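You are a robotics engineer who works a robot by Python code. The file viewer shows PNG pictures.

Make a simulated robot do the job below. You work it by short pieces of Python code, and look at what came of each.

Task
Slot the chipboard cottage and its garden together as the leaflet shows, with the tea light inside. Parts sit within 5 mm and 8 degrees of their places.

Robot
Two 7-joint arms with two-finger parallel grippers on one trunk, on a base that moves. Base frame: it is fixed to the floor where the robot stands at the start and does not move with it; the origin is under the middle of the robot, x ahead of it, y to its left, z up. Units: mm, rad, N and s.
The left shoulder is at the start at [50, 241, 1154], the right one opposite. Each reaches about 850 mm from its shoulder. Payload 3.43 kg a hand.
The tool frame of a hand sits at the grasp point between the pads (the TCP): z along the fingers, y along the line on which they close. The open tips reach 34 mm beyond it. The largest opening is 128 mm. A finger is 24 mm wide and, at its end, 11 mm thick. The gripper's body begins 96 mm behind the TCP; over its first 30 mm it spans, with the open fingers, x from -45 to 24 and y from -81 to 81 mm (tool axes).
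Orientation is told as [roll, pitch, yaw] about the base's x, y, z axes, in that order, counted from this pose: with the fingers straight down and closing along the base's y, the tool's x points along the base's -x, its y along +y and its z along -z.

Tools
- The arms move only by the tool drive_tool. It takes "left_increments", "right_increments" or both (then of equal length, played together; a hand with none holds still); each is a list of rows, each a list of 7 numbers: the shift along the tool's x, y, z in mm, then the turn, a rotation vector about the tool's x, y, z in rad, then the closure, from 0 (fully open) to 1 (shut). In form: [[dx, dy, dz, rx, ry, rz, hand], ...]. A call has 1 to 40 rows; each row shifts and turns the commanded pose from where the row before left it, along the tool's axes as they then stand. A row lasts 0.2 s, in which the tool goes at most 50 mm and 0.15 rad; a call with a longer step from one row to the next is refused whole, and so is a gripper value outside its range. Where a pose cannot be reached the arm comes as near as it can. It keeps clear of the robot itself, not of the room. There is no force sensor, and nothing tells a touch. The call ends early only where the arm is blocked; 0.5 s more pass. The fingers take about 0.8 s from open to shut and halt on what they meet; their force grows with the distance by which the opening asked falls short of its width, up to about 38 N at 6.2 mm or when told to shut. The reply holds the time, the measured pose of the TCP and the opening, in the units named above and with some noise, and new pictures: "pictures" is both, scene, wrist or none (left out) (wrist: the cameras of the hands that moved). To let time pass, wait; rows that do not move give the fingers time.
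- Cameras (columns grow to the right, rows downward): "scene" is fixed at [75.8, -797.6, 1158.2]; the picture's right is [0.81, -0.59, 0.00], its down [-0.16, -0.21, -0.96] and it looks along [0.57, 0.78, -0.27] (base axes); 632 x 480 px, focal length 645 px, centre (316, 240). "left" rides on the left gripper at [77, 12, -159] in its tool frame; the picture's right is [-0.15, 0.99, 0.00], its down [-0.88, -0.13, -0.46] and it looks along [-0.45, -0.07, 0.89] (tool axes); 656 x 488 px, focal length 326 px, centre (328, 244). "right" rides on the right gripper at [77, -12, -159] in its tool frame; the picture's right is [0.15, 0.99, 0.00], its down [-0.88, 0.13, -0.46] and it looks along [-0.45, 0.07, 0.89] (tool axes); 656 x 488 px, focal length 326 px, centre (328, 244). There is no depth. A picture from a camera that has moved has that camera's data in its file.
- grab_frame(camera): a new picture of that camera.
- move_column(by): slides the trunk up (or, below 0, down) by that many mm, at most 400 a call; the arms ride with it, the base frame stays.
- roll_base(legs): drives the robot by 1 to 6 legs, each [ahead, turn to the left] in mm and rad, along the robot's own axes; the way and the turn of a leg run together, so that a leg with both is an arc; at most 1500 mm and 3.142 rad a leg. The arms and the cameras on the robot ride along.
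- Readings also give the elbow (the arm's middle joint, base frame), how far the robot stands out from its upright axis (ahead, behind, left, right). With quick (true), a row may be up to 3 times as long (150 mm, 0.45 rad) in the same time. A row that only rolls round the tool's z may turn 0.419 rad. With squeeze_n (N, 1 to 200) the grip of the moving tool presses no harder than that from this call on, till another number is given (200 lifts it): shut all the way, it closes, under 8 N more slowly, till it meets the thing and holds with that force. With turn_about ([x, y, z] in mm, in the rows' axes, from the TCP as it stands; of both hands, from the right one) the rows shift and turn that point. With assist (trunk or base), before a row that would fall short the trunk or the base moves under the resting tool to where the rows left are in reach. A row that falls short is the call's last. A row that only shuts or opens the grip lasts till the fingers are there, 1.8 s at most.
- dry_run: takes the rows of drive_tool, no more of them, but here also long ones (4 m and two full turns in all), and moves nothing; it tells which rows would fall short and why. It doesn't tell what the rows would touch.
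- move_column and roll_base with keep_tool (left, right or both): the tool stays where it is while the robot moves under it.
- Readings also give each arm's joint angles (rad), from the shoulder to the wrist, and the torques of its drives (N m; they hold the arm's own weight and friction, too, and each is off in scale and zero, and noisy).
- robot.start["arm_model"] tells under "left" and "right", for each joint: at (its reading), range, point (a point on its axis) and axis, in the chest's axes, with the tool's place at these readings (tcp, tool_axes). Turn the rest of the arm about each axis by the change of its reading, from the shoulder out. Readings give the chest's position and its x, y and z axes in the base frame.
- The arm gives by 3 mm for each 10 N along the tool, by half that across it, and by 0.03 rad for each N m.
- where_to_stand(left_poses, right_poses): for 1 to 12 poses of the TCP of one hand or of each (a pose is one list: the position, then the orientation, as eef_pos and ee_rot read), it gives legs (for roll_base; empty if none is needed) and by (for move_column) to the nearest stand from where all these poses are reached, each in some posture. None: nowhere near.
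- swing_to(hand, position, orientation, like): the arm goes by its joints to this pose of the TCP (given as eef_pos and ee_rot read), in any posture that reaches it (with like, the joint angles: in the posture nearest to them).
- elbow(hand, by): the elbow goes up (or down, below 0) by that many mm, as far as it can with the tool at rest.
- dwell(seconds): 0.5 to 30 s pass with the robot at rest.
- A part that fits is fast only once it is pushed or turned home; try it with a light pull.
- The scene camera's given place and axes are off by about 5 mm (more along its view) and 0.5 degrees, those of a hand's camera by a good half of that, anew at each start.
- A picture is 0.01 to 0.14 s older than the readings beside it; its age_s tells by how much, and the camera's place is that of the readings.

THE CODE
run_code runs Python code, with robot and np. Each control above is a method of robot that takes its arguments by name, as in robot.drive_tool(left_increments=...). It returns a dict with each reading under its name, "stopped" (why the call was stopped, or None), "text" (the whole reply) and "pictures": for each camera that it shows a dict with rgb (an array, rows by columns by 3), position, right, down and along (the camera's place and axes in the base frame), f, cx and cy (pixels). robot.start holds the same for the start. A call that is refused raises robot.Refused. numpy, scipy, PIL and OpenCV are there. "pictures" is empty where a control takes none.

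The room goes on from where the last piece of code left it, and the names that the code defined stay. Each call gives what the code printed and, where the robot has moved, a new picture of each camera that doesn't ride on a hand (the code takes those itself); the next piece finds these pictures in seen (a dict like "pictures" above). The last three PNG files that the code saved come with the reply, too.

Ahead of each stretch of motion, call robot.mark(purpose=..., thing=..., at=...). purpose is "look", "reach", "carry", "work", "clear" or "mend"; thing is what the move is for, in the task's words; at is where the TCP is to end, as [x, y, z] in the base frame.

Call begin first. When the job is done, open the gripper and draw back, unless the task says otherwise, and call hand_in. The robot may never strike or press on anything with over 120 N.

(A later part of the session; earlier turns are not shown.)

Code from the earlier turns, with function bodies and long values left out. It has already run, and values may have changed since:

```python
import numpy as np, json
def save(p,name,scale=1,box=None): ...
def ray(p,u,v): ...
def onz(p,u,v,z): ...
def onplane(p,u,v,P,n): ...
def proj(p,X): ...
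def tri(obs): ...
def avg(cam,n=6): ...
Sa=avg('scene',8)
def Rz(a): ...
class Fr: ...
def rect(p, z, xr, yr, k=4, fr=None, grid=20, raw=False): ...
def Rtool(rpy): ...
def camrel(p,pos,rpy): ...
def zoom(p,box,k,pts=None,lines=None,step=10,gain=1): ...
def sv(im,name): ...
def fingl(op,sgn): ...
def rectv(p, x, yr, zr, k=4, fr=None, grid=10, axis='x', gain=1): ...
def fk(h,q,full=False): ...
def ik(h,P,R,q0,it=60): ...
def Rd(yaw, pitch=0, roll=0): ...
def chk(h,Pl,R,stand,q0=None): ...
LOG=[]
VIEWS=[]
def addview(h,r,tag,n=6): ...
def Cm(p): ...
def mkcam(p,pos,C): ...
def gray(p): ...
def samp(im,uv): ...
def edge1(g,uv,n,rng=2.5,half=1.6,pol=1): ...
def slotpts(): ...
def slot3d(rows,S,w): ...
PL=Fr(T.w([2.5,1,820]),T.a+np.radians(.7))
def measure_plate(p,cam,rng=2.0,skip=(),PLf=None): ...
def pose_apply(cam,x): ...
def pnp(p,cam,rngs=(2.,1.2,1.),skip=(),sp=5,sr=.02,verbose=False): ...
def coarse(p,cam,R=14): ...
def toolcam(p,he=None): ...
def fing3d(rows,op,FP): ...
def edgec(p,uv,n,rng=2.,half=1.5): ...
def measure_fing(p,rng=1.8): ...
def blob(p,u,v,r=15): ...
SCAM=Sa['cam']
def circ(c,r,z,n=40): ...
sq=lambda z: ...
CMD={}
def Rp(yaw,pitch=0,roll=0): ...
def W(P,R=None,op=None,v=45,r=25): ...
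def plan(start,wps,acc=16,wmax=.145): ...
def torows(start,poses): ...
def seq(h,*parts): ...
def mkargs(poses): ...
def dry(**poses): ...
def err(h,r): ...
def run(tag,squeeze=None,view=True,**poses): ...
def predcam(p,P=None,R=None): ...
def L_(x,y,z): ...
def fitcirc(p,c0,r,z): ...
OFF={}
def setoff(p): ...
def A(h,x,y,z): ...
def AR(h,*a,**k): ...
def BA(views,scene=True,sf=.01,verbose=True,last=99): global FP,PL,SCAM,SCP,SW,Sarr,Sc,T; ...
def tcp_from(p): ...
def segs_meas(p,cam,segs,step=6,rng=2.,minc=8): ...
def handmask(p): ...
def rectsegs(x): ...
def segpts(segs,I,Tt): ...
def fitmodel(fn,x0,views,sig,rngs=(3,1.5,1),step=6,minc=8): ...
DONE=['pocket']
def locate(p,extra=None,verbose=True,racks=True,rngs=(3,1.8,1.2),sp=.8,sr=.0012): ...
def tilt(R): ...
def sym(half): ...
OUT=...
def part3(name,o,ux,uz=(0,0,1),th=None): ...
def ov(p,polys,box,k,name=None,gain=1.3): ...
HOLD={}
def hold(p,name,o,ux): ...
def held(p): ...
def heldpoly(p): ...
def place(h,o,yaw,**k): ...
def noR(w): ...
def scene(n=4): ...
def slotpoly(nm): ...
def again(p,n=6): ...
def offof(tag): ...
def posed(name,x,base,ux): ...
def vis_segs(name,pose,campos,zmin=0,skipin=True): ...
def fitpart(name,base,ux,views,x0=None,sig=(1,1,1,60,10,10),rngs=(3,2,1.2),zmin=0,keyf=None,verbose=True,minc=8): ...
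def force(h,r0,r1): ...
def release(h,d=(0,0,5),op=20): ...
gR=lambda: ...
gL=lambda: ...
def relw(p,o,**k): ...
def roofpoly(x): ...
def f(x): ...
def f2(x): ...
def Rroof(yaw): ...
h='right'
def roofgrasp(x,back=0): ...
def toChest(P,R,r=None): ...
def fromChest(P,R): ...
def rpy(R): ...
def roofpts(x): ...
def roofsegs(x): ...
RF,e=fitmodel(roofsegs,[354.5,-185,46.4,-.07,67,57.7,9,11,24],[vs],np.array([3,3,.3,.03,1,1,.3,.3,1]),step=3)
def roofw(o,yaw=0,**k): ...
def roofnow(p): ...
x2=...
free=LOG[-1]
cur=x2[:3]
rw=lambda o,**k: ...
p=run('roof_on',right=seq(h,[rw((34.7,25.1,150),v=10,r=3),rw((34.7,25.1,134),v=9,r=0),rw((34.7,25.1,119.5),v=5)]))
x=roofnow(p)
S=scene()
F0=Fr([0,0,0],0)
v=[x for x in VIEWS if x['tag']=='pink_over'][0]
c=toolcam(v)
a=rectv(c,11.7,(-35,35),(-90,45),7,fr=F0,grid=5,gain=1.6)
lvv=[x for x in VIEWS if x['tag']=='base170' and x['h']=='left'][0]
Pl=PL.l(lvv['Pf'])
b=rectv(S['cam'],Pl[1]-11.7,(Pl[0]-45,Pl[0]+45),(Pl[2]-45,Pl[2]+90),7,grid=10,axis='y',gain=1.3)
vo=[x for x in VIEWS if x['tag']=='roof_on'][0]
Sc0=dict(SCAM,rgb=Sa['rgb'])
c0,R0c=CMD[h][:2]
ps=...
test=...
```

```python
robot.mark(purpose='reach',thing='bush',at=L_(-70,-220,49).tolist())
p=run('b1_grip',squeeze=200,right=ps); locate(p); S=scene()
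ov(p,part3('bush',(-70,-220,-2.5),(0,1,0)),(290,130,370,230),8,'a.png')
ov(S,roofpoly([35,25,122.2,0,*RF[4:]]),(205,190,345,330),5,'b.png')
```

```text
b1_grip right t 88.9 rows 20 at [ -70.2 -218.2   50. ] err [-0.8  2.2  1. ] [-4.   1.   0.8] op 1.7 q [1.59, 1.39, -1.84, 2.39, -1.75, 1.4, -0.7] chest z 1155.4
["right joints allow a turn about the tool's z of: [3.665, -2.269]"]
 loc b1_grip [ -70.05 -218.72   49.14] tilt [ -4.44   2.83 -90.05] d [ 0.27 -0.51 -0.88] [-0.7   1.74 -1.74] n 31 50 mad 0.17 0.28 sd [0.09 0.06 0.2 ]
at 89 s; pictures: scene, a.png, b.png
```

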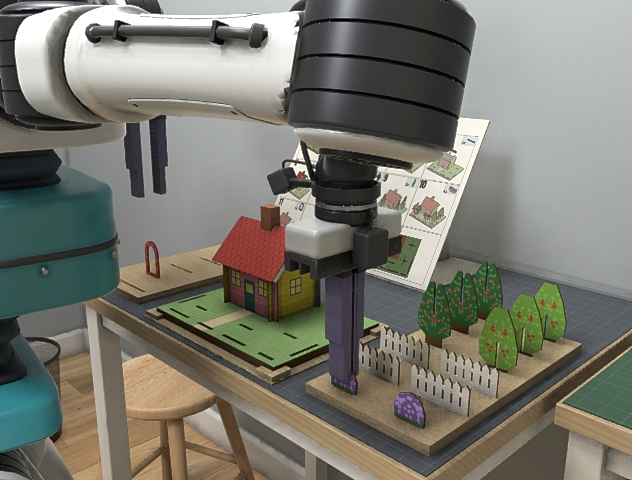

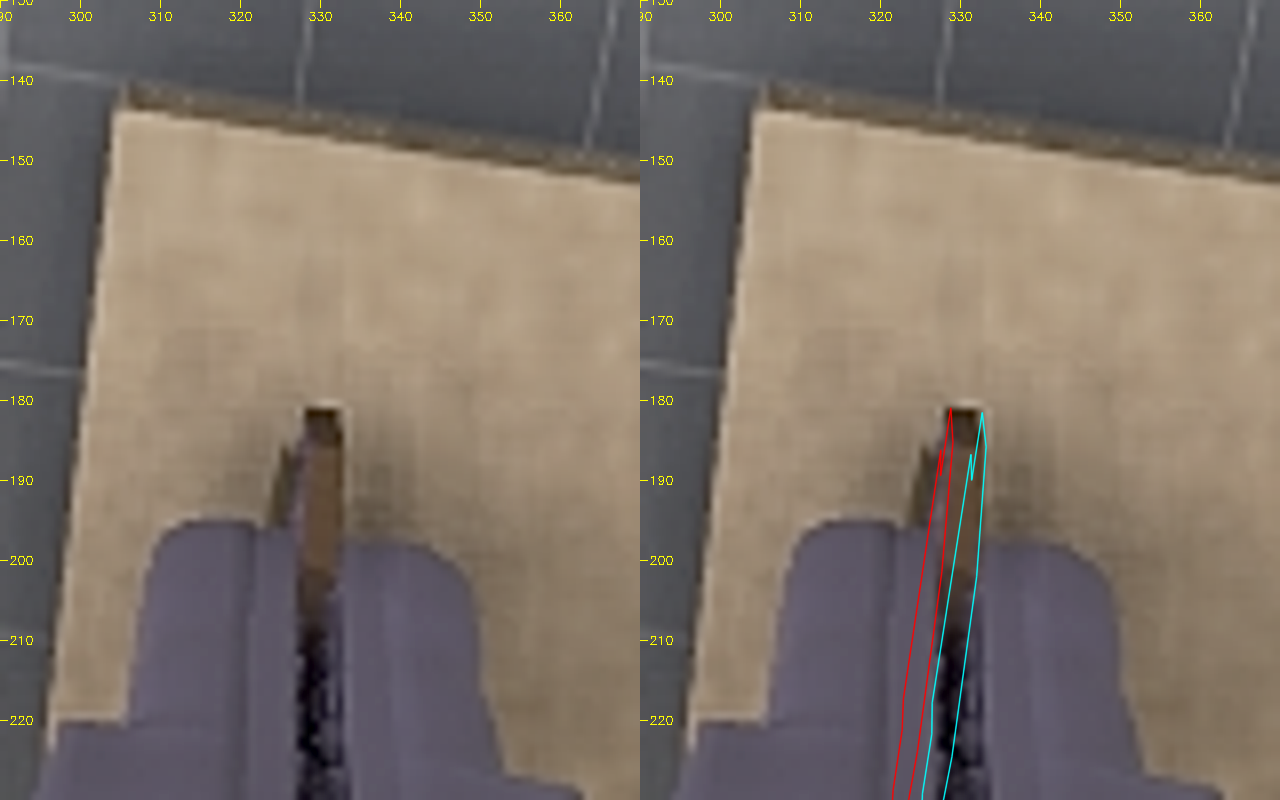

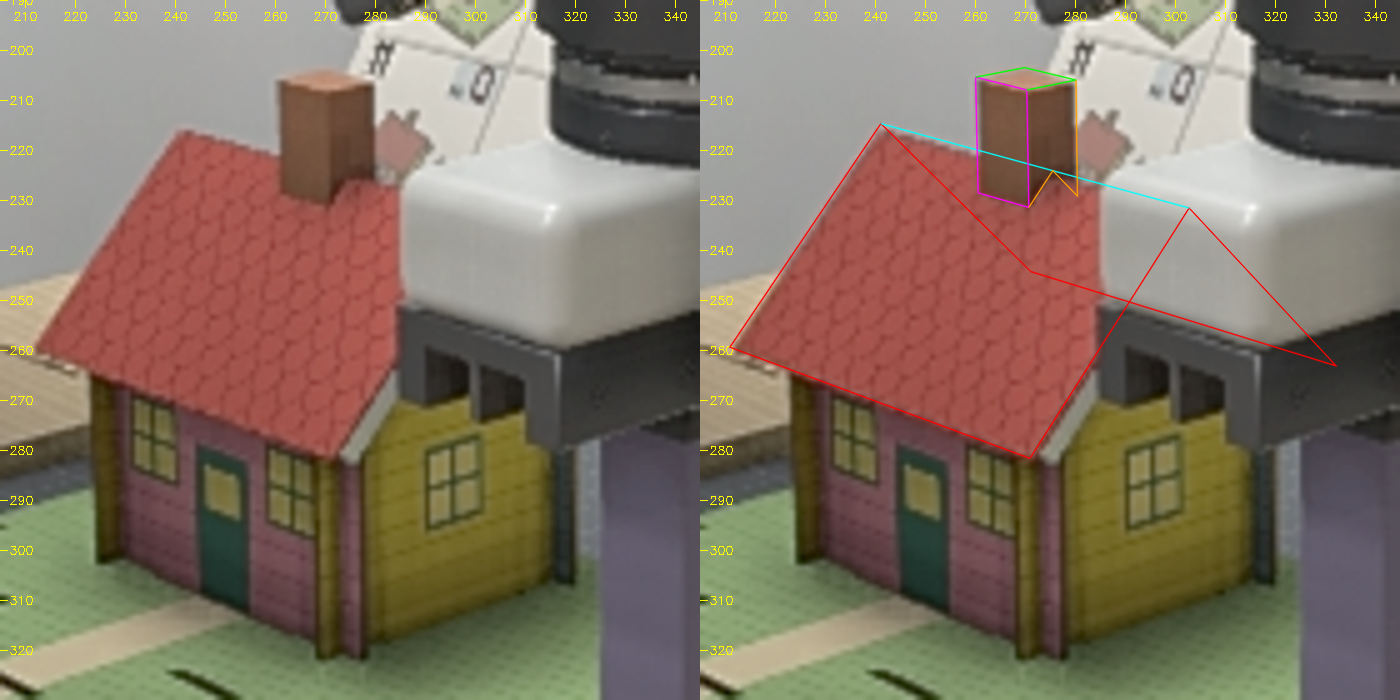

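```python
hold(p,'bush',(-70,-220,-2.5),(0,1,0)); c0=CMD[h][0]; OFF[h]=(Rz(PL.a)@[.5,-1,-.3],np.eye(3))
robot.mark(purpose='carry',thing='bush',at=L_(-46,-15,52).tolist())
ps=seq(h,[W(c0+[0,0,14],v=9,r=0),W(c0+[0,0,36],CMD[h][1],r=20),place(h,(-58,-70,34),-90,r=30),place(h,(-47.5,-16,32),-90,v=25,r=12),noR(place(h,(-46.5,-16,12),-90,v=12))])
print([np.round(PL.l(x[0])).tolist() for x in ps])
p=run('b1_over',right=ps); locate(p); print(held(p)); S=scene()
ov(p,heldpoly(p)+[slotpoly('bush1')],(280,130,400,230),6,'a.png')
ov(S,heldpoly(p)+[slotpoly('bush1')],(215,260,295,345),8,'b.png')
```

```text
in hand [-1.1  0.2 51.6] [   -4.4    -2.8 -1000. ]
[[-69.0, -220.0, 57.0], [-69.0, -220.0, 67.0], [-69.0, -214.0, 85.0], [-66.0, -178.0, 85.0], [-63.0, -135.0, 85.0], [-59.0, -93.0, 85.0], [-56.0, -65.0, 85.0], [-52.0, -41.0, 84.0], [-48.0, -21.0, 82.0], [-46.0, -16.0, 72.0], [-46.0, -16.0, 63.0]]
b1_over right t 91.6 rows 11 at [-45.6 -16.8  62.8] err [ 0.4 -1.1 -0.5] [ 0.4  1.  -1.2] op 1.7 q [1.63, 0.57, -1.78, 2.3, -1.65, 1.41, 0.02] chest z 1152.9
["right joints allow a turn about the tool's z of: [2.967, -2.967]"]
 loc b1_over [-46.1  -15.72  63.44] tilt [ -3.66   1.08 -90.02] d [-0.67  1.01  0.62] [0.33 0.13 0.83] n 65 0 mad 0.14 None sd [0.08 0.1  0.21]
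(array([-46.2, -17. ,  11.8]), array([0., 1., 0.]), array([ 0., -0.,  1.]))
at 92 s; pictures: scene, a.png, b.png
```

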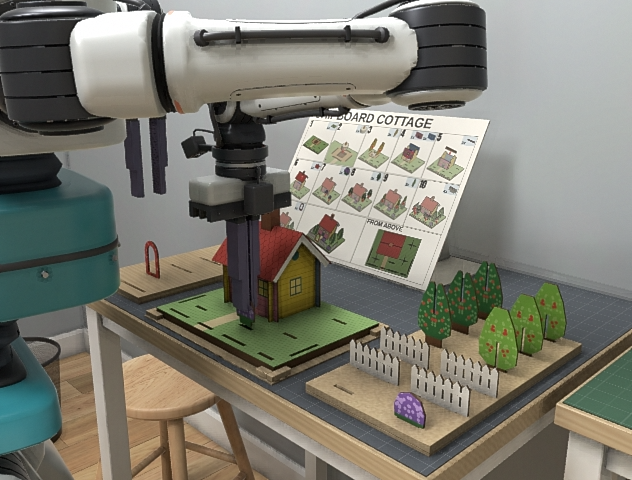

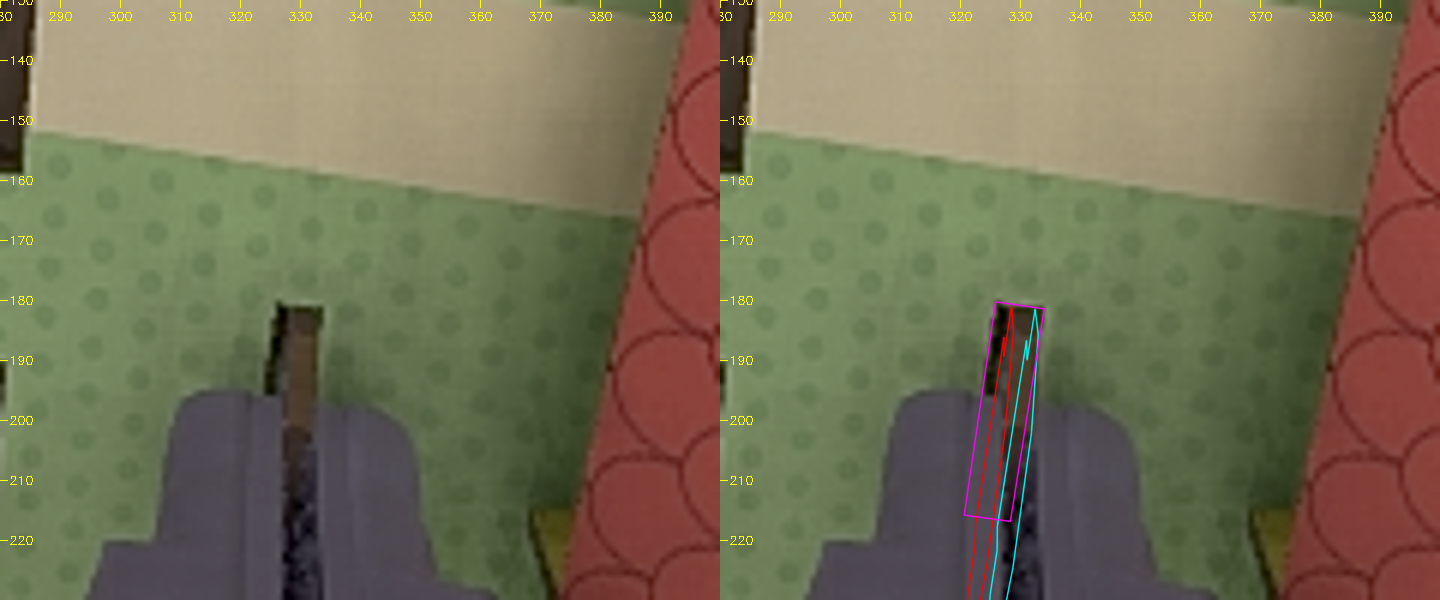

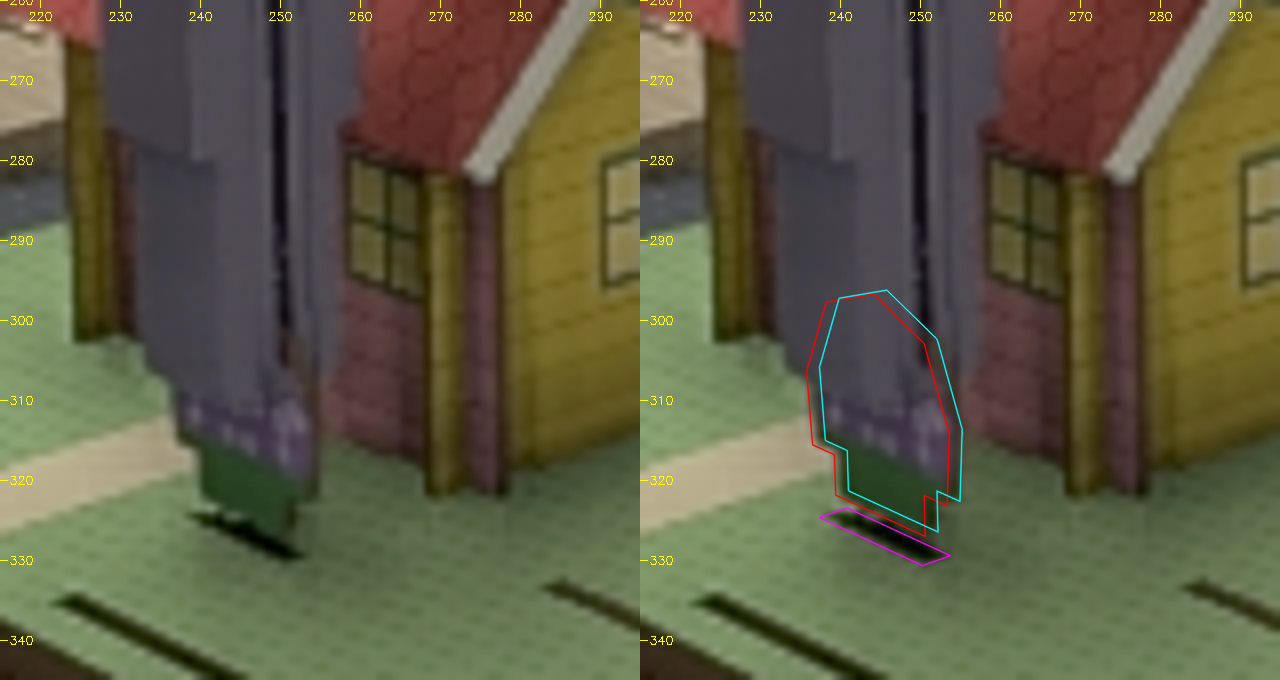

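```python
def insert(p,tag,o,thing,gain=.75,z1=8.5,over=5.5,v=5):
    h=p['h']; cur=held(p)[0]; o=np.array(o,float); t=cur+(o-cur)*gain; free=p['r']
    robot.mark(purpose='work',thing=thing,at=(p['Pf']+Rz(PL.a)@(o-cur)).tolist())
    q=run(tag,**{h:seq(h,[relw(p,(t[0],t[1],o[2]+z1),v=3.5,r=1),relw(p,(t[0],t[1],o[2]-over),v=v)])}); locate(q); q['F']=force(h,free,LOG[-1]); print(' held',held(q)[0],'force',q['F']); return q
p=insert(p,'b1_in',(-46,-16,.3),'bush'); S=scene()
ov(p,heldpoly(p)+[slotpoly('bush1')],(280,130,400,230),6,'a.png')
ov(S,heldpoly(p)+[slotpoly('bush1')],(215,260,295,345),8,'b.png')
```

```text
b1_in right t 92.7 rows 4 at [-46.8 -16.3  52.5] err [-0.9 -1.3  6.2] [ 1.4 -5.  -0.2] op 1.7 q [1.6, 0.56, -1.8, 2.3, -1.7, 1.4, 0.02] chest z 1154.5
["right joints allow a turn about the tool's z of: [2.967, -2.967]"]
 loc b1_in [-46.34 -14.95  51.64] tilt [ -3.09  -5.11 -89.97] d [ 0.28  1.44 -0.87] [-0.08 -0.12  0.8 ] n 59 0 mad 0.12 None sd [0.07 0.09 0.2 ]
 held [-46.1 -16.2   0. ] force [-1.8 -2.6 15.1]
at 93 s; pictures: scene, a.png, b.png
```

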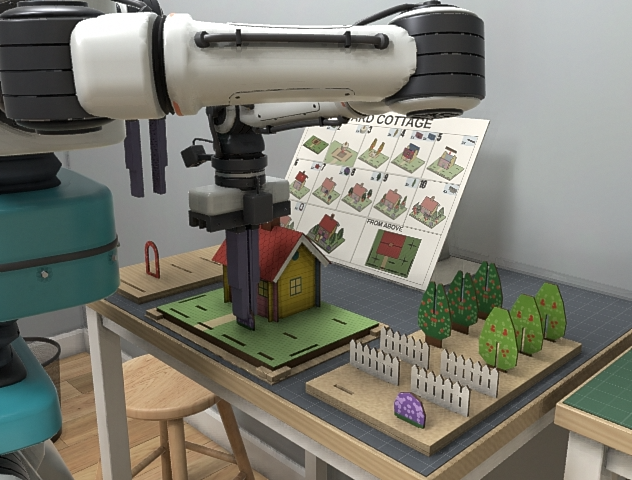

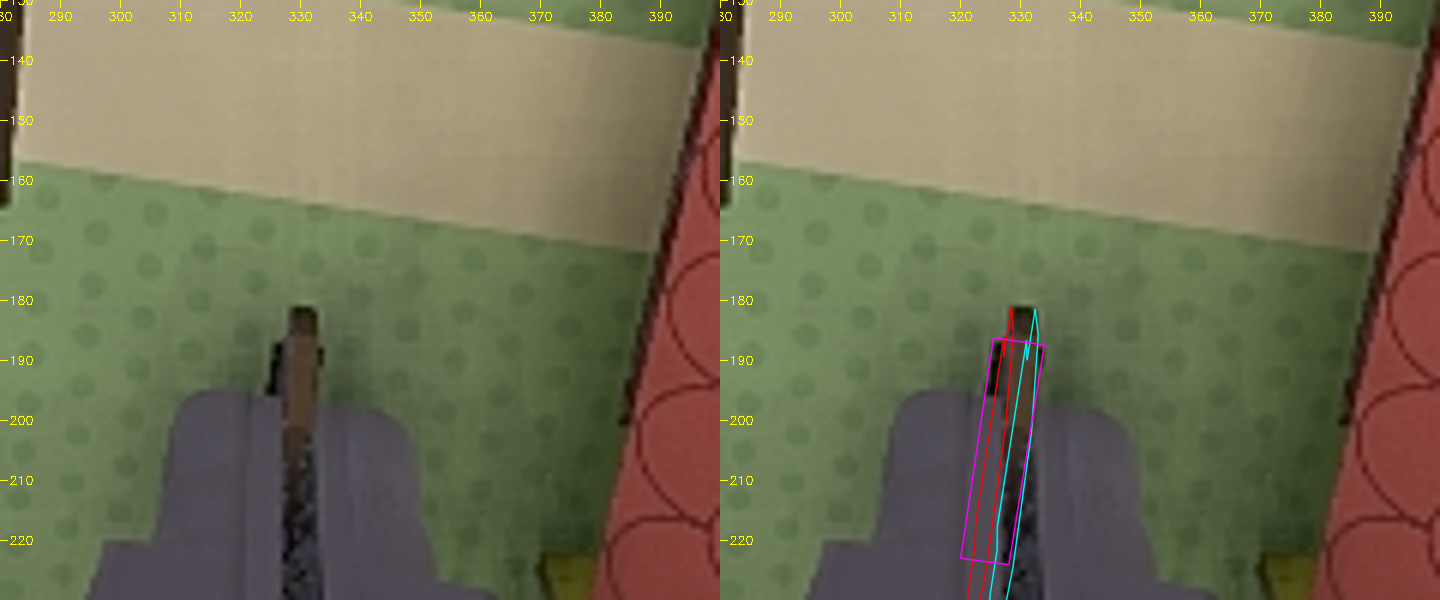

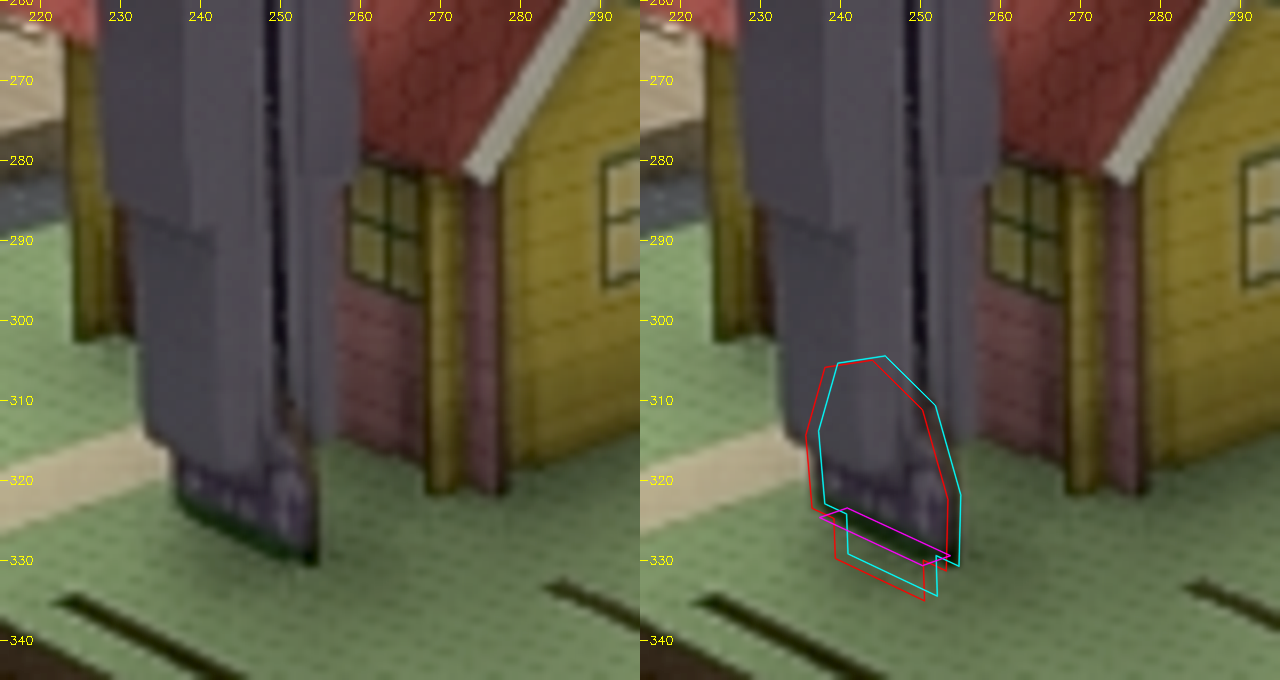

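```python
DONE.append('bush1')
robot.mark(purpose='clear',thing='bush',at=(CMD[h][0]+[0,0,5.3]).tolist())
run('b1_rel',view=False,right=release(h,(-.4,-.3,5.3),8.5))
OFF[h]=(Rz(PL.a)@[.5,-1,0],np.eye(3)); c0=CMD[h][0]
robot.mark(purpose='reach',thing='bush',at=L_(-70,-310,49).tolist())
ps=seq(h,[W(c0+[0,0,20],v=10,r=0),W(c0+Rz(PL.a)@[-3,0,42],op=8.5,r=16),W(A(h,-64,-90,100),op=12,r=30),W(A(h,-70,-310,100),Rp(-90),28,r=24),W(A(h,-70,-310,66),None,26,v=22,r=0),W(A(h,-70,-310,49),None,24,v=12)],0)
print([np.round(PL.l(x[0])).tolist() for x in ps])
p=run('b2_grip',right=ps); locate(p); S=scene()
ov(p,part3('bush',(-70,-310,-2.5),(0,1,0)),(290,130,370,230),6,'a.png')
ov(S,part3('bush',(-46,-16,.3),(0,1,0))+roofpoly([35,25,122.2,0,*RF[4:]])[:1],(205,250,295,345),7,'b.png')
```

```text
b1_rel right t 93.4 rows 2 at [-46.3 -14.3  52.7] err [-0.   1.   1.1] [ 1.4 -4.  -0.2] op 7.5 q [1.6, 0.56, -1.8, 2.3, -1.7, 1.4, 0.03] chest z 1154.0
["right joints allow a turn about the tool's z of: [2.967, -2.967]"]
[[-46.0, -15.0, 60.0], [-46.0, -15.0, 70.0], [-48.0, -15.0, 85.0], [-54.0, -39.0, 96.0], [-61.0, -80.0, 99.0], [-64.0, -123.0, 100.0], [-66.0, -166.0, 100.0], [-67.0, -209.0, 100.0], [-68.0, -252.0, 100.0], [-69.0, -290.0, 100.0], [-69.0, -310.0, 90.0], [-70.0, -311.0, 70.0], [-70.0, -311.0, 58.0], [-70.0, -311.0, 49.0], [-70.0, -311.0, 49.0]]
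b2_grip right t 97.1 rows 15 at [ -69.3 -310.7   50.2] err [0.2 0.3 1.2] [-2.   6.   1.8] op 1.6 q [1.58, 1.6, -1.78, 2.22, -1.69, 1.42, -1.09] chest z 1152.6
["right joints allow a turn about the tool's z of: [4.014, -1.92]"]
 loc b2_grip [ -69.75 -311.38   50.01] tilt [ -2.13   5.75 -89.91] d [-0.35 -0.76 -0.2 ] [-0.09 -0.26 -0.29] n 0 47 mad None 0.13 sd [0.12 0.16 0.22]
at 97 s; pictures: scene, a.png, b.png
```

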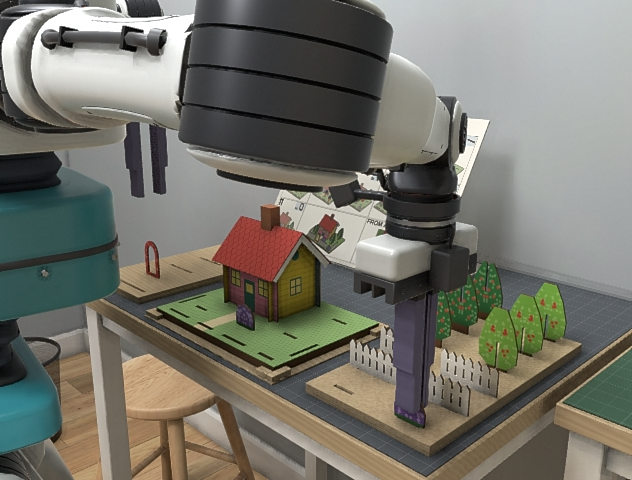

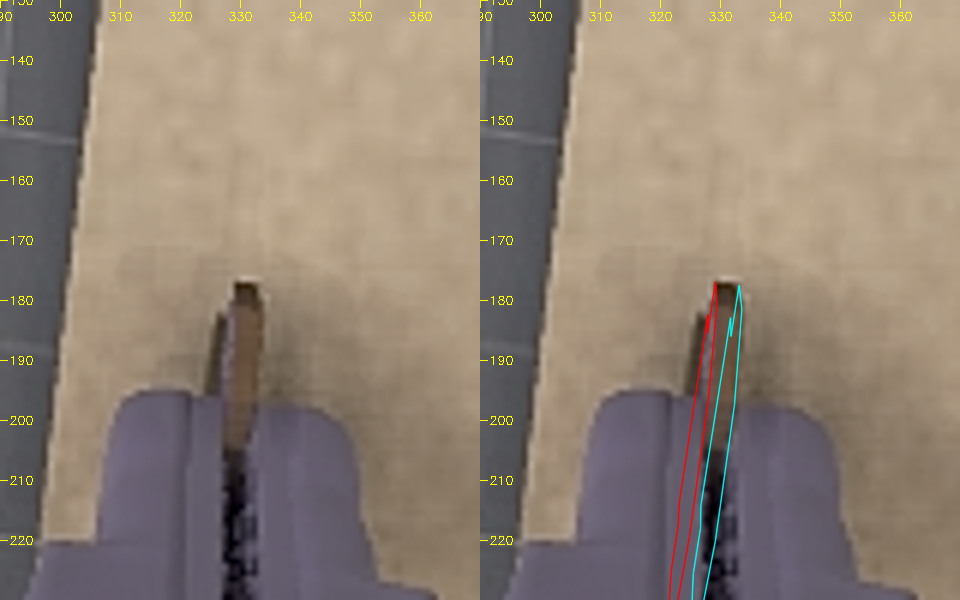

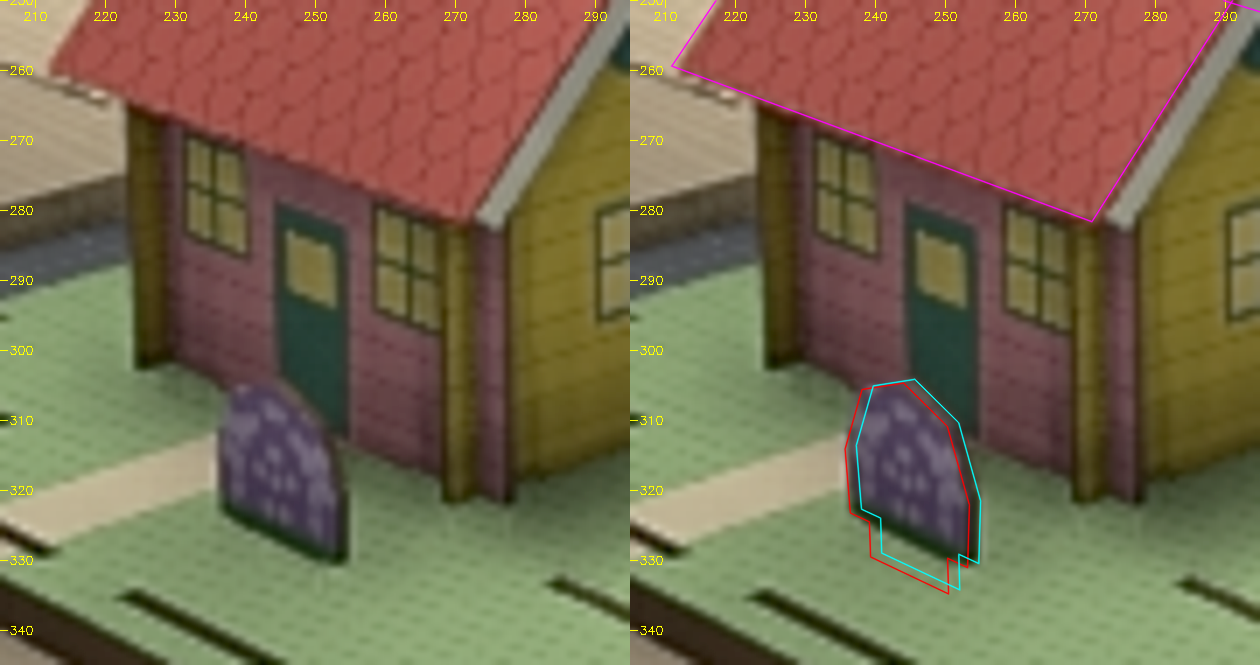

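```python
hold(p,'bush',(-70,-310,-2.5),(0,1,0)); c0=CMD[h][0]; OFF[h]=(Rz(PL.a)@[.2,0,0],np.eye(3))
robot.mark(purpose='carry',thing='bush',at=L_(-83,-103,53).tolist())
ps=seq(h,[W(c0+[0,0,14],v=9,r=0),W(c0+[0,0,34],CMD[h][1],r=18),place(h,(-83,-102,32),-90,r=16),noR(place(h,(-83,-102,12),-90,v=12))])
p=run('b2_over',right=ps); locate(p); print(held(p)[0])
ov(p,heldpoly(p)+[slotpoly('bush2')],(290,140,370,230),5,'a.png')
if np.linalg.norm(held(p)[0][:2]-[-83,-102])<2.5:
    p=insert(p,'b2_in',(-83,-102,.3),'bush'); S=scene()
    ov(p,heldpoly(p)+[slotpoly('bush2')],(290,140,370,230),5,'b.png')
    ov(S,heldpoly(p),(235,310,305,380),8,'c.png')
```

```text
in hand [ 1.5  0.1 52.5] [   -2.1    -5.8 -1000. ]
b2_over right t 99.6 rows 10 at [ -82.9 -103.7   65.9] err [-0.1 -0.4  1.4] [2.1 2.  2.8] op 1.6 q [1.66, 0.96, -1.85, 2.5, -1.7, 1.41, -0.17] chest z 1152.1
["right joints allow a turn about the tool's z of: [3.142, -2.793]"]
 loc b2_over [ -82.86 -103.19   65.69] tilt [ -1.82   1.15 -89.94] d [ 0.    0.55 -0.23] [-1.67 -1.1  -1.67] n 60 46 mad 0.16 0.2 sd [0.06 0.1  0.15]
[ -82.9 -101.8   13.2]
b2_in right t 100.7 rows 5 at [ -82.3 -103.1   52.4] err [0.5 0.4 6.3] [0.1 4.  3.8] op 1.6 q [1.63, 0.96, -1.87, 2.49, -1.75, 1.4, -0.17] chest z 1153.7
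["right joints allow a turn about the tool's z of: [3.142, -2.793]"]
 loc b2_in [ -83.24 -103.18   52.81] tilt [ -4.09   2.59 -89.94] d [-0.88 -0.19  0.39] [-1.86 -1.7  -2.72] n 57 40 mad 0.13 0.19 sd [0.05 0.09 0.15]
 held [ -83.4 -101.9    0.3] force [-2.4 -0.6 19.6]
at 101 s; pictures: scene, a.png, b.png, c.png
```

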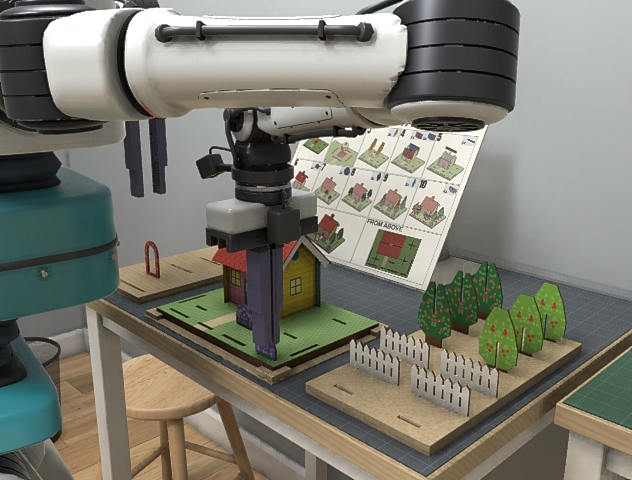

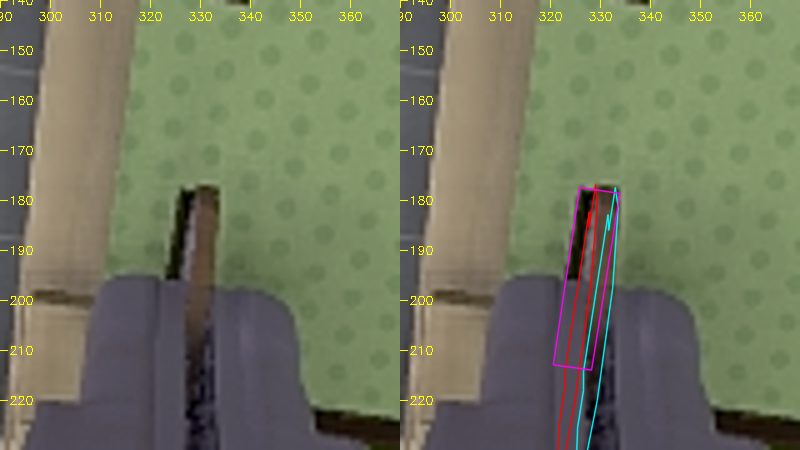

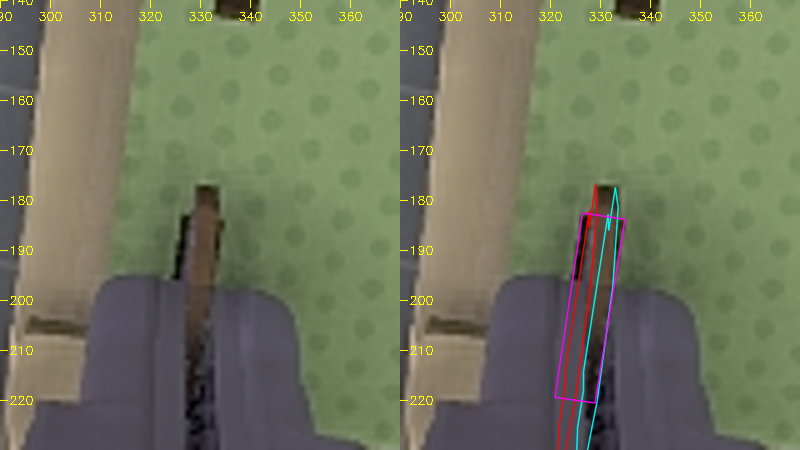

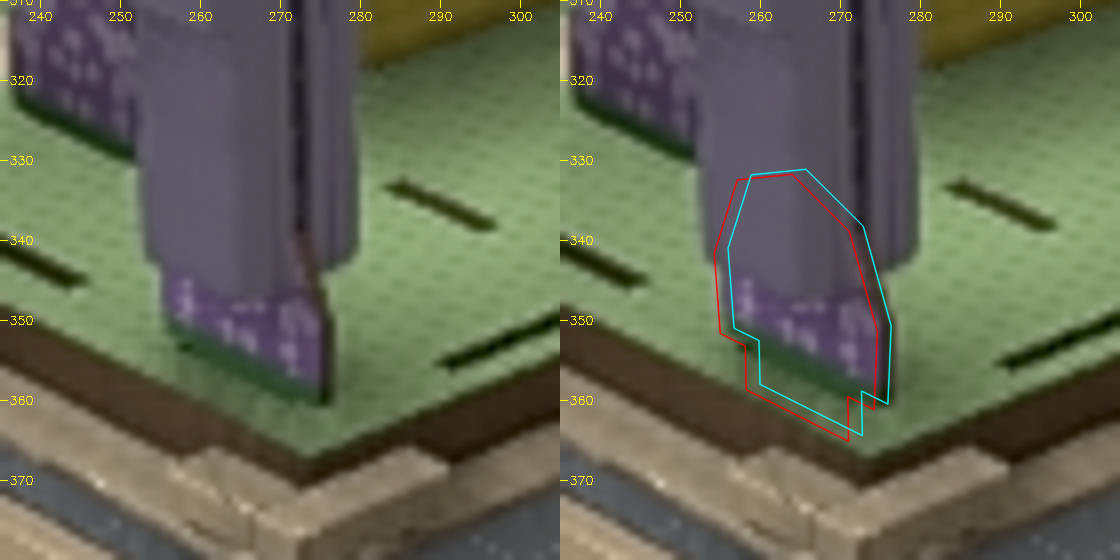

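```python
DONE.append('bush2')
robot.mark(purpose='clear',thing='bush',at=(CMD[h][0]+[0,0,6]).tolist())
run('b2_rel',view=False,right=release(h,(-.3,0,6),18))
OFF[h]=(Rz(PL.a)@[0,0,0],np.eye(3)); c0=CMD[h][0]
robot.mark(purpose='reach',thing='dark tree',at=L_(95,-220,86).tolist())
ps=seq(h,[W(c0+[0,0,20],v=12,r=0),W(c0+[0,0,52],op=22,r=24),W(A(h,20,-175,146),r=40),W(A(h,95,-220,150),Rp(-90),28,r=22),W(A(h,95,-220,103),None,26,v=22,r=0),W(A(h,95,-220,86),None,24,v=12)],0)
pl=seq('left',[W(L_(-15,350,170),v=14)])
print([np.round(PL.l(x[0])).tolist() for x in ps]); dry(right=ps,left=pl)
o=run('d1_grip',right=ps,left=pl); p=o['right']; locate(p); S=scene()
ov(p,part3('dark',(95,-220,-2.5),(0,1,0)),(290,130,370,230),6,'a.png')
ov(S,part3('bush',(-83,-102,.3),(0,1,0)),(235,310,305,380),6,'b.png')
```

```text
b2_rel right t 101.6 rows 2 at [ -82.1 -102.8   51.3] err [ 1.1  0.7 -0.8] [0.1 4.  3.8] op 17.8 q [1.62, 0.96, -1.87, 2.49, -1.75, 1.4, -0.17] chest z 1153.1
["right joints allow a turn about the tool's z of: [3.142, -2.793]"]
[[-83.0, -104.0, 62.0], [-83.0, -104.0, 73.0], [-83.0, -104.0, 92.0], [-64.0, -117.0, 112.0], [-32.0, -139.0, 125.0], [1.0, -162.0, 138.0], [35.0, -184.0, 146.0], [69.0, -204.0, 149.0], [91.0, -217.0, 144.0], [95.0, -220.0, 125.0], [95.0, -220.0, 106.0], [95.0, -220.0, 94.0], [95.0, -220.0, 86.0], [95.0, -220.0, 86.0]]
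{'right': 14, 'left': 8} every row is in reach
d1_grip right t 105.1 rows 14 at [  95.4 -220.    85. ] err [ 0.4 -0.  -1. ] [-4.   6.  -3.2] op 2.6 q [1.63, 0.96, -1.72, 1.78, -1.56, 1.47, -0.89] chest z 1157.6
d1_grip left t 105.1 rows 8 at [-13.8 351.9 169.5] err [ 1.2  1.9 -0.5] [-1.   2.  -3.8] op 27.7 q [1.92, 1.32, -1.66, 2.49, -1.31, 1.66, -0.26] chest z 1157.6
["left joints allow a turn about the tool's z of: [2.618, -3.142]", "right joints allow a turn about the tool's z of: [3.84, -2.094]"]
 loc d1_grip [  95.93 -219.1    85.15] tilt [ -2.44   5.82 -90.24] d [0.36 0.99 0.13] [ 1.54  0.03 -1.05] n 16 100 mad 0.26 0.18 sd [0.22 0.1  0.12]
at 105 s; pictures: scene, a.png, b.png
```

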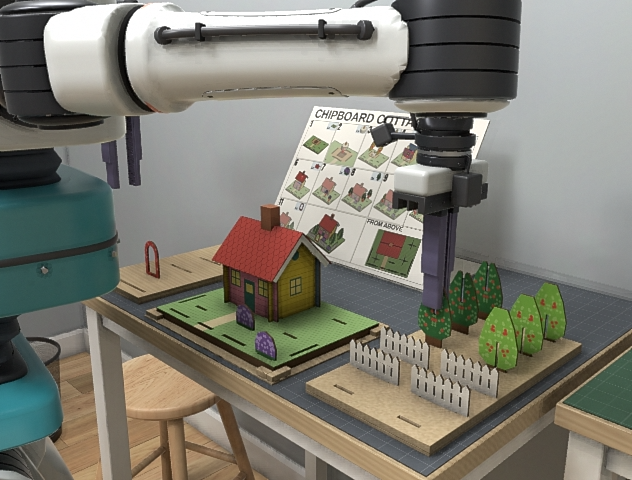

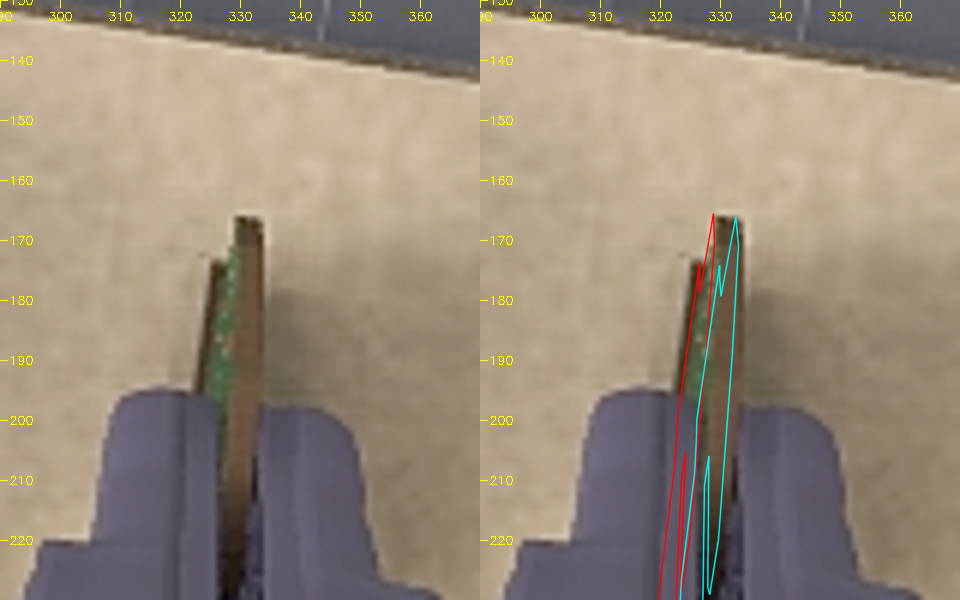

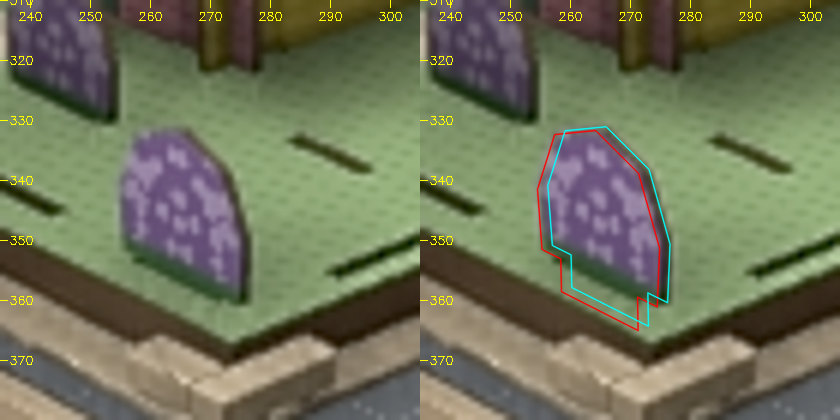

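```python
hold(p,'dark',(95,-220,-2.5),(0,1,0)); c0=CMD[h][0]; OFF[h]=(Rz(PL.a)@[.3,0,-.3],np.eye(3))
robot.mark(purpose='carry',thing='dark tree',at=L_(-50,83,88).tolist())
ps=seq(h,[W(c0+[0,0,14],v=9,r=0),W(c0+[0,0,60],CMD[h][1],r=30),place(h,(-54,-115,56),-90,r=40),place(h,(-51,82,54),-90,r=26),noR(place(h,(-50,82,12),-90,v=16))])
print([np.round(PL.l(x[0])).tolist() for x in ps]); r=dry(right=ps)
if 'every row' in r['text']:
    p=run('d1_over',right=ps); locate(p); print(held(p)[0])
    ov(p,heldpoly(p)+[slotpoly('tree1')],(290,140,370,230),5,'a.png')
    if np.linalg.norm(held(p)[0][:2]-[-50,82])<2.5:
        p=insert(p,'d1_in',(-50,82,.3),'dark tree'); S=scene()
        ov(p,heldpoly(p)+[slotpoly('tree1')],(290,140,370,230),5,'b.png')
        ov(S,heldpoly(p),(165,240,245,330),7,'c.png')
```

```text
in hand [-0.7 -0.4 87.7] [   -2.5    -5.8 -1000. ]
[[95.0, -220.0, 94.0], [95.0, -220.0, 104.0], [95.0, -220.0, 127.0], [73.0, -204.0, 146.0], [37.0, -178.0, 145.0], [0.0, -153.0, 144.0], [-35.0, -125.0, 144.0], [-53.0, -86.0, 143.0], [-53.0, -41.0, 143.0], [-52.0, 3.0, 142.0], [-51.0, 45.0, 142.0], [-51.0, 72.0, 138.0], [-50.0, 82.0, 125.0], [-50.0, 83.0, 109.0], [-50.0, 83.0, 99.0]]
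{'right': 15} every row is in reach
d1_over right t 108.6 rows 15 at [-50.6  81.3 100.3] err [-0.9 -1.6  1. ] [-1.5  4.  -5.2] op 2.6 q [1.71, 0.22, -1.7, 2.13, -1.5, 1.42, 0.19] chest z 1154.0
["right joints allow a turn about the tool's z of: [2.793, -3.142]"]
 loc d1_over [-50.    82.61 100.08] tilt [ -3.69   3.63 -90.23] d [ 0.36  1.35 -0.24] [ 0.34 -0.34  1.24] n 46 46 mad 0.16 0.18 sd [0.13 0.13 0.25]
[-50.3  81.6  12.4]
d1_in right t 109.7 rows 4 at [-49.8  82.8  86.2] err [-0.4 -0.4  4.5] [-3.5  4.  -3.2] op 2.6 q [1.68, 0.21, -1.72, 2.12, -1.54, 1.4, 0.19] chest z 1155.1
["right joints allow a turn about the tool's z of: [2.793, -3.142]"]
 loc d1_in [-49.43  83.53  87.12] tilt [ -5.94   3.88 -90.17] d [0.3  0.74 0.9 ] [ 0.06 -0.13  0.15] n 46 44 mad 0.14 0.17 sd [0.11 0.11 0.23]
 held [-49.8  82.3  -0.5] force [-1.6 -2.2 16.5]
at 110 s; pictures: scene, a.png, b.png, c.png
```

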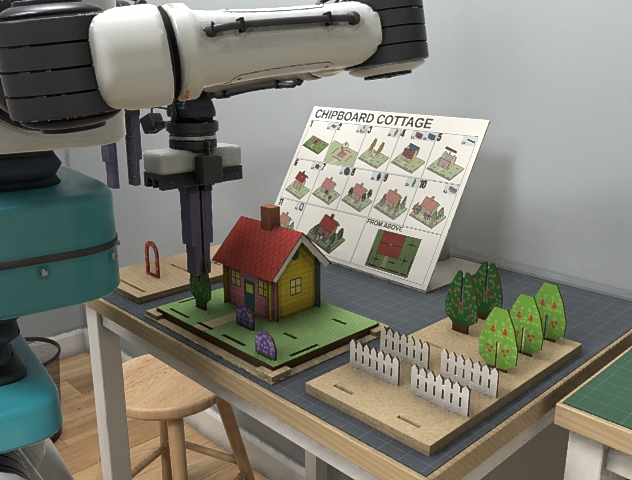

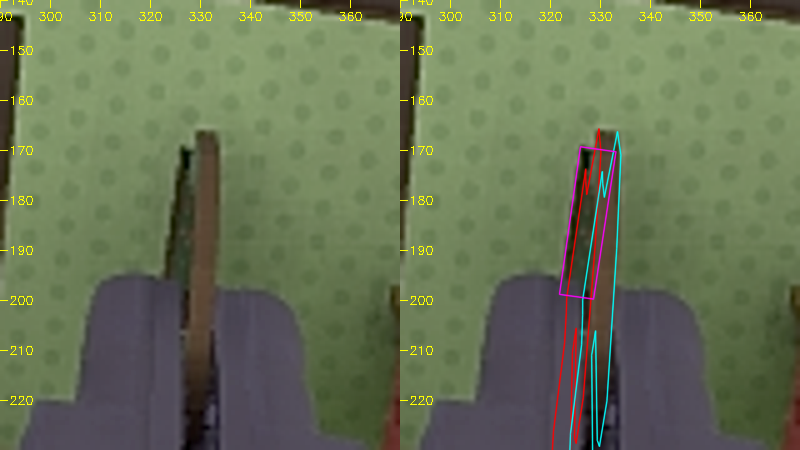

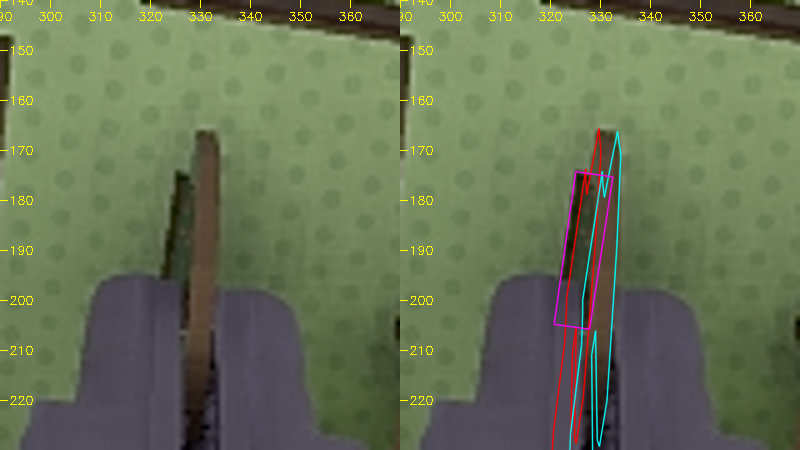

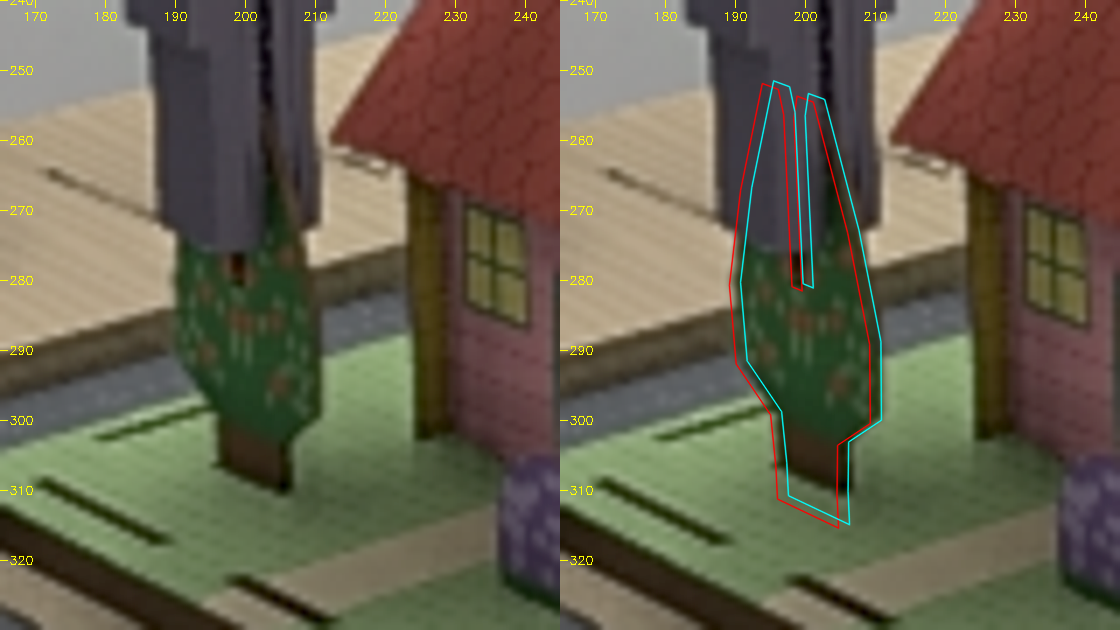

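```python
DONE.append('tree1')
def unload(p,op):
    "ease the pressing load off, then open"
    h=p['h']; e=Rz(-PL.a)@(p['Pf']-p['cmd'][0]); d=np.r_[-np.clip(-p['F'][:2]/8,-.6,.6),e[2]-.2]
    robot.mark(purpose='clear',thing=HOLD[h].get('thing',HOLD[h]['name']),at=p['Pf'].tolist())
    run(p['tag']+'_rel',view=False,**{h:release(h,d,op)})
HOLD[h]['thing']='dark tree'; unload(p,18)
OFF[h]=(Rz(PL.a)@[-.6,-.6,.3],np.eye(3)); c0=CMD[h][0]
robot.mark(purpose='reach',thing='dark tree',at=L_(155,-220,86).tolist())
ps=seq(h,[W(c0+[0,0,36],v=13,r=0),W(c0+[0,0,66],op=20,r=24),W(A(h,-42,-75,156),r=55),W(A(h,155,-220,152),Rp(-90),28,r=22),W(A(h,155,-220,103),None,26,v=22,r=0),W(A(h,155,-220,86),None,24,v=12)],0)
print([np.round(PL.l(x[0])).tolist() for x in ps])
p=run('d2_grip',right=ps); locate(p); S=scene()
ov(p,part3('dark',(155,-220,-2.5),(0,1,0)),(290,130,370,230),5,'a.png')
xd1=fitpart('dark',(-50,82,0),(0,1,0),[S],sig=(.3,.3,.5,60,10,10))
ov(S,part3('dark',(-50,82,0),(0,1,0)),(165,240,245,330),7,'b.png')
```

```text
d1_in_rel right t 110.6 rows 2 at [-48.4  82.9  87.3] err [ 1.3 -0.   0.4] [ 0.5  2.  -4.2] op 18.2 q [1.69, 0.21, -1.72, 2.13, -1.54, 1.41, 0.19] chest z 1155.1
["right joints allow a turn about the tool's z of: [2.793, -3.142]"]
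[[-50.0, 83.0, 97.0], [-50.0, 83.0, 110.0], [-50.0, 83.0, 122.0], [-50.0, 83.0, 140.0], [-49.0, 57.0, 153.0], [-47.0, 15.0, 154.0], [-45.0, -28.0, 155.0], [-33.0, -69.0, 156.0], [-6.0, -102.0, 156.0], [28.0, -128.0, 155.0], [63.0, -153.0, 154.0], [97.0, -178.0, 153.0], [130.0, -202.0, 153.0], [150.0, -218.0, 146.0], [154.0, -221.0, 127.0], [154.0, -221.0, 107.0], [154.0, -221.0, 95.0], [154.0, -221.0, 86.0], [154.0, -221.0, 86.0]]
d2_grip right t 115.0 rows 19 at [ 154.8 -220.7   86. ] err [ 0.4 -0.1 -0.3] [-2.   1.   1.8] op 2.1 q [1.62, 0.8, -1.7, 1.5, -1.53, 1.48, -1.02] chest z 1153.4
["right joints allow a turn about the tool's z of: [4.014, -1.92]"]
 loc d2_grip [ 154.8  -220.9    86.04] tilt [ -1.64   1.   -89.88] d [ 0.07 -0.18  0.03] [0.36 0.06 0.27] n 0 92 mad None 0.15 sd [0.21 0.11 0.21]
 fit dark [-49.14  81.93  -0.01] lean,rock,yaw mrad [-5.31  0.04  3.9 ] [(96, 0.24)]
at 115 s; pictures: scene, a.png, b.png
```

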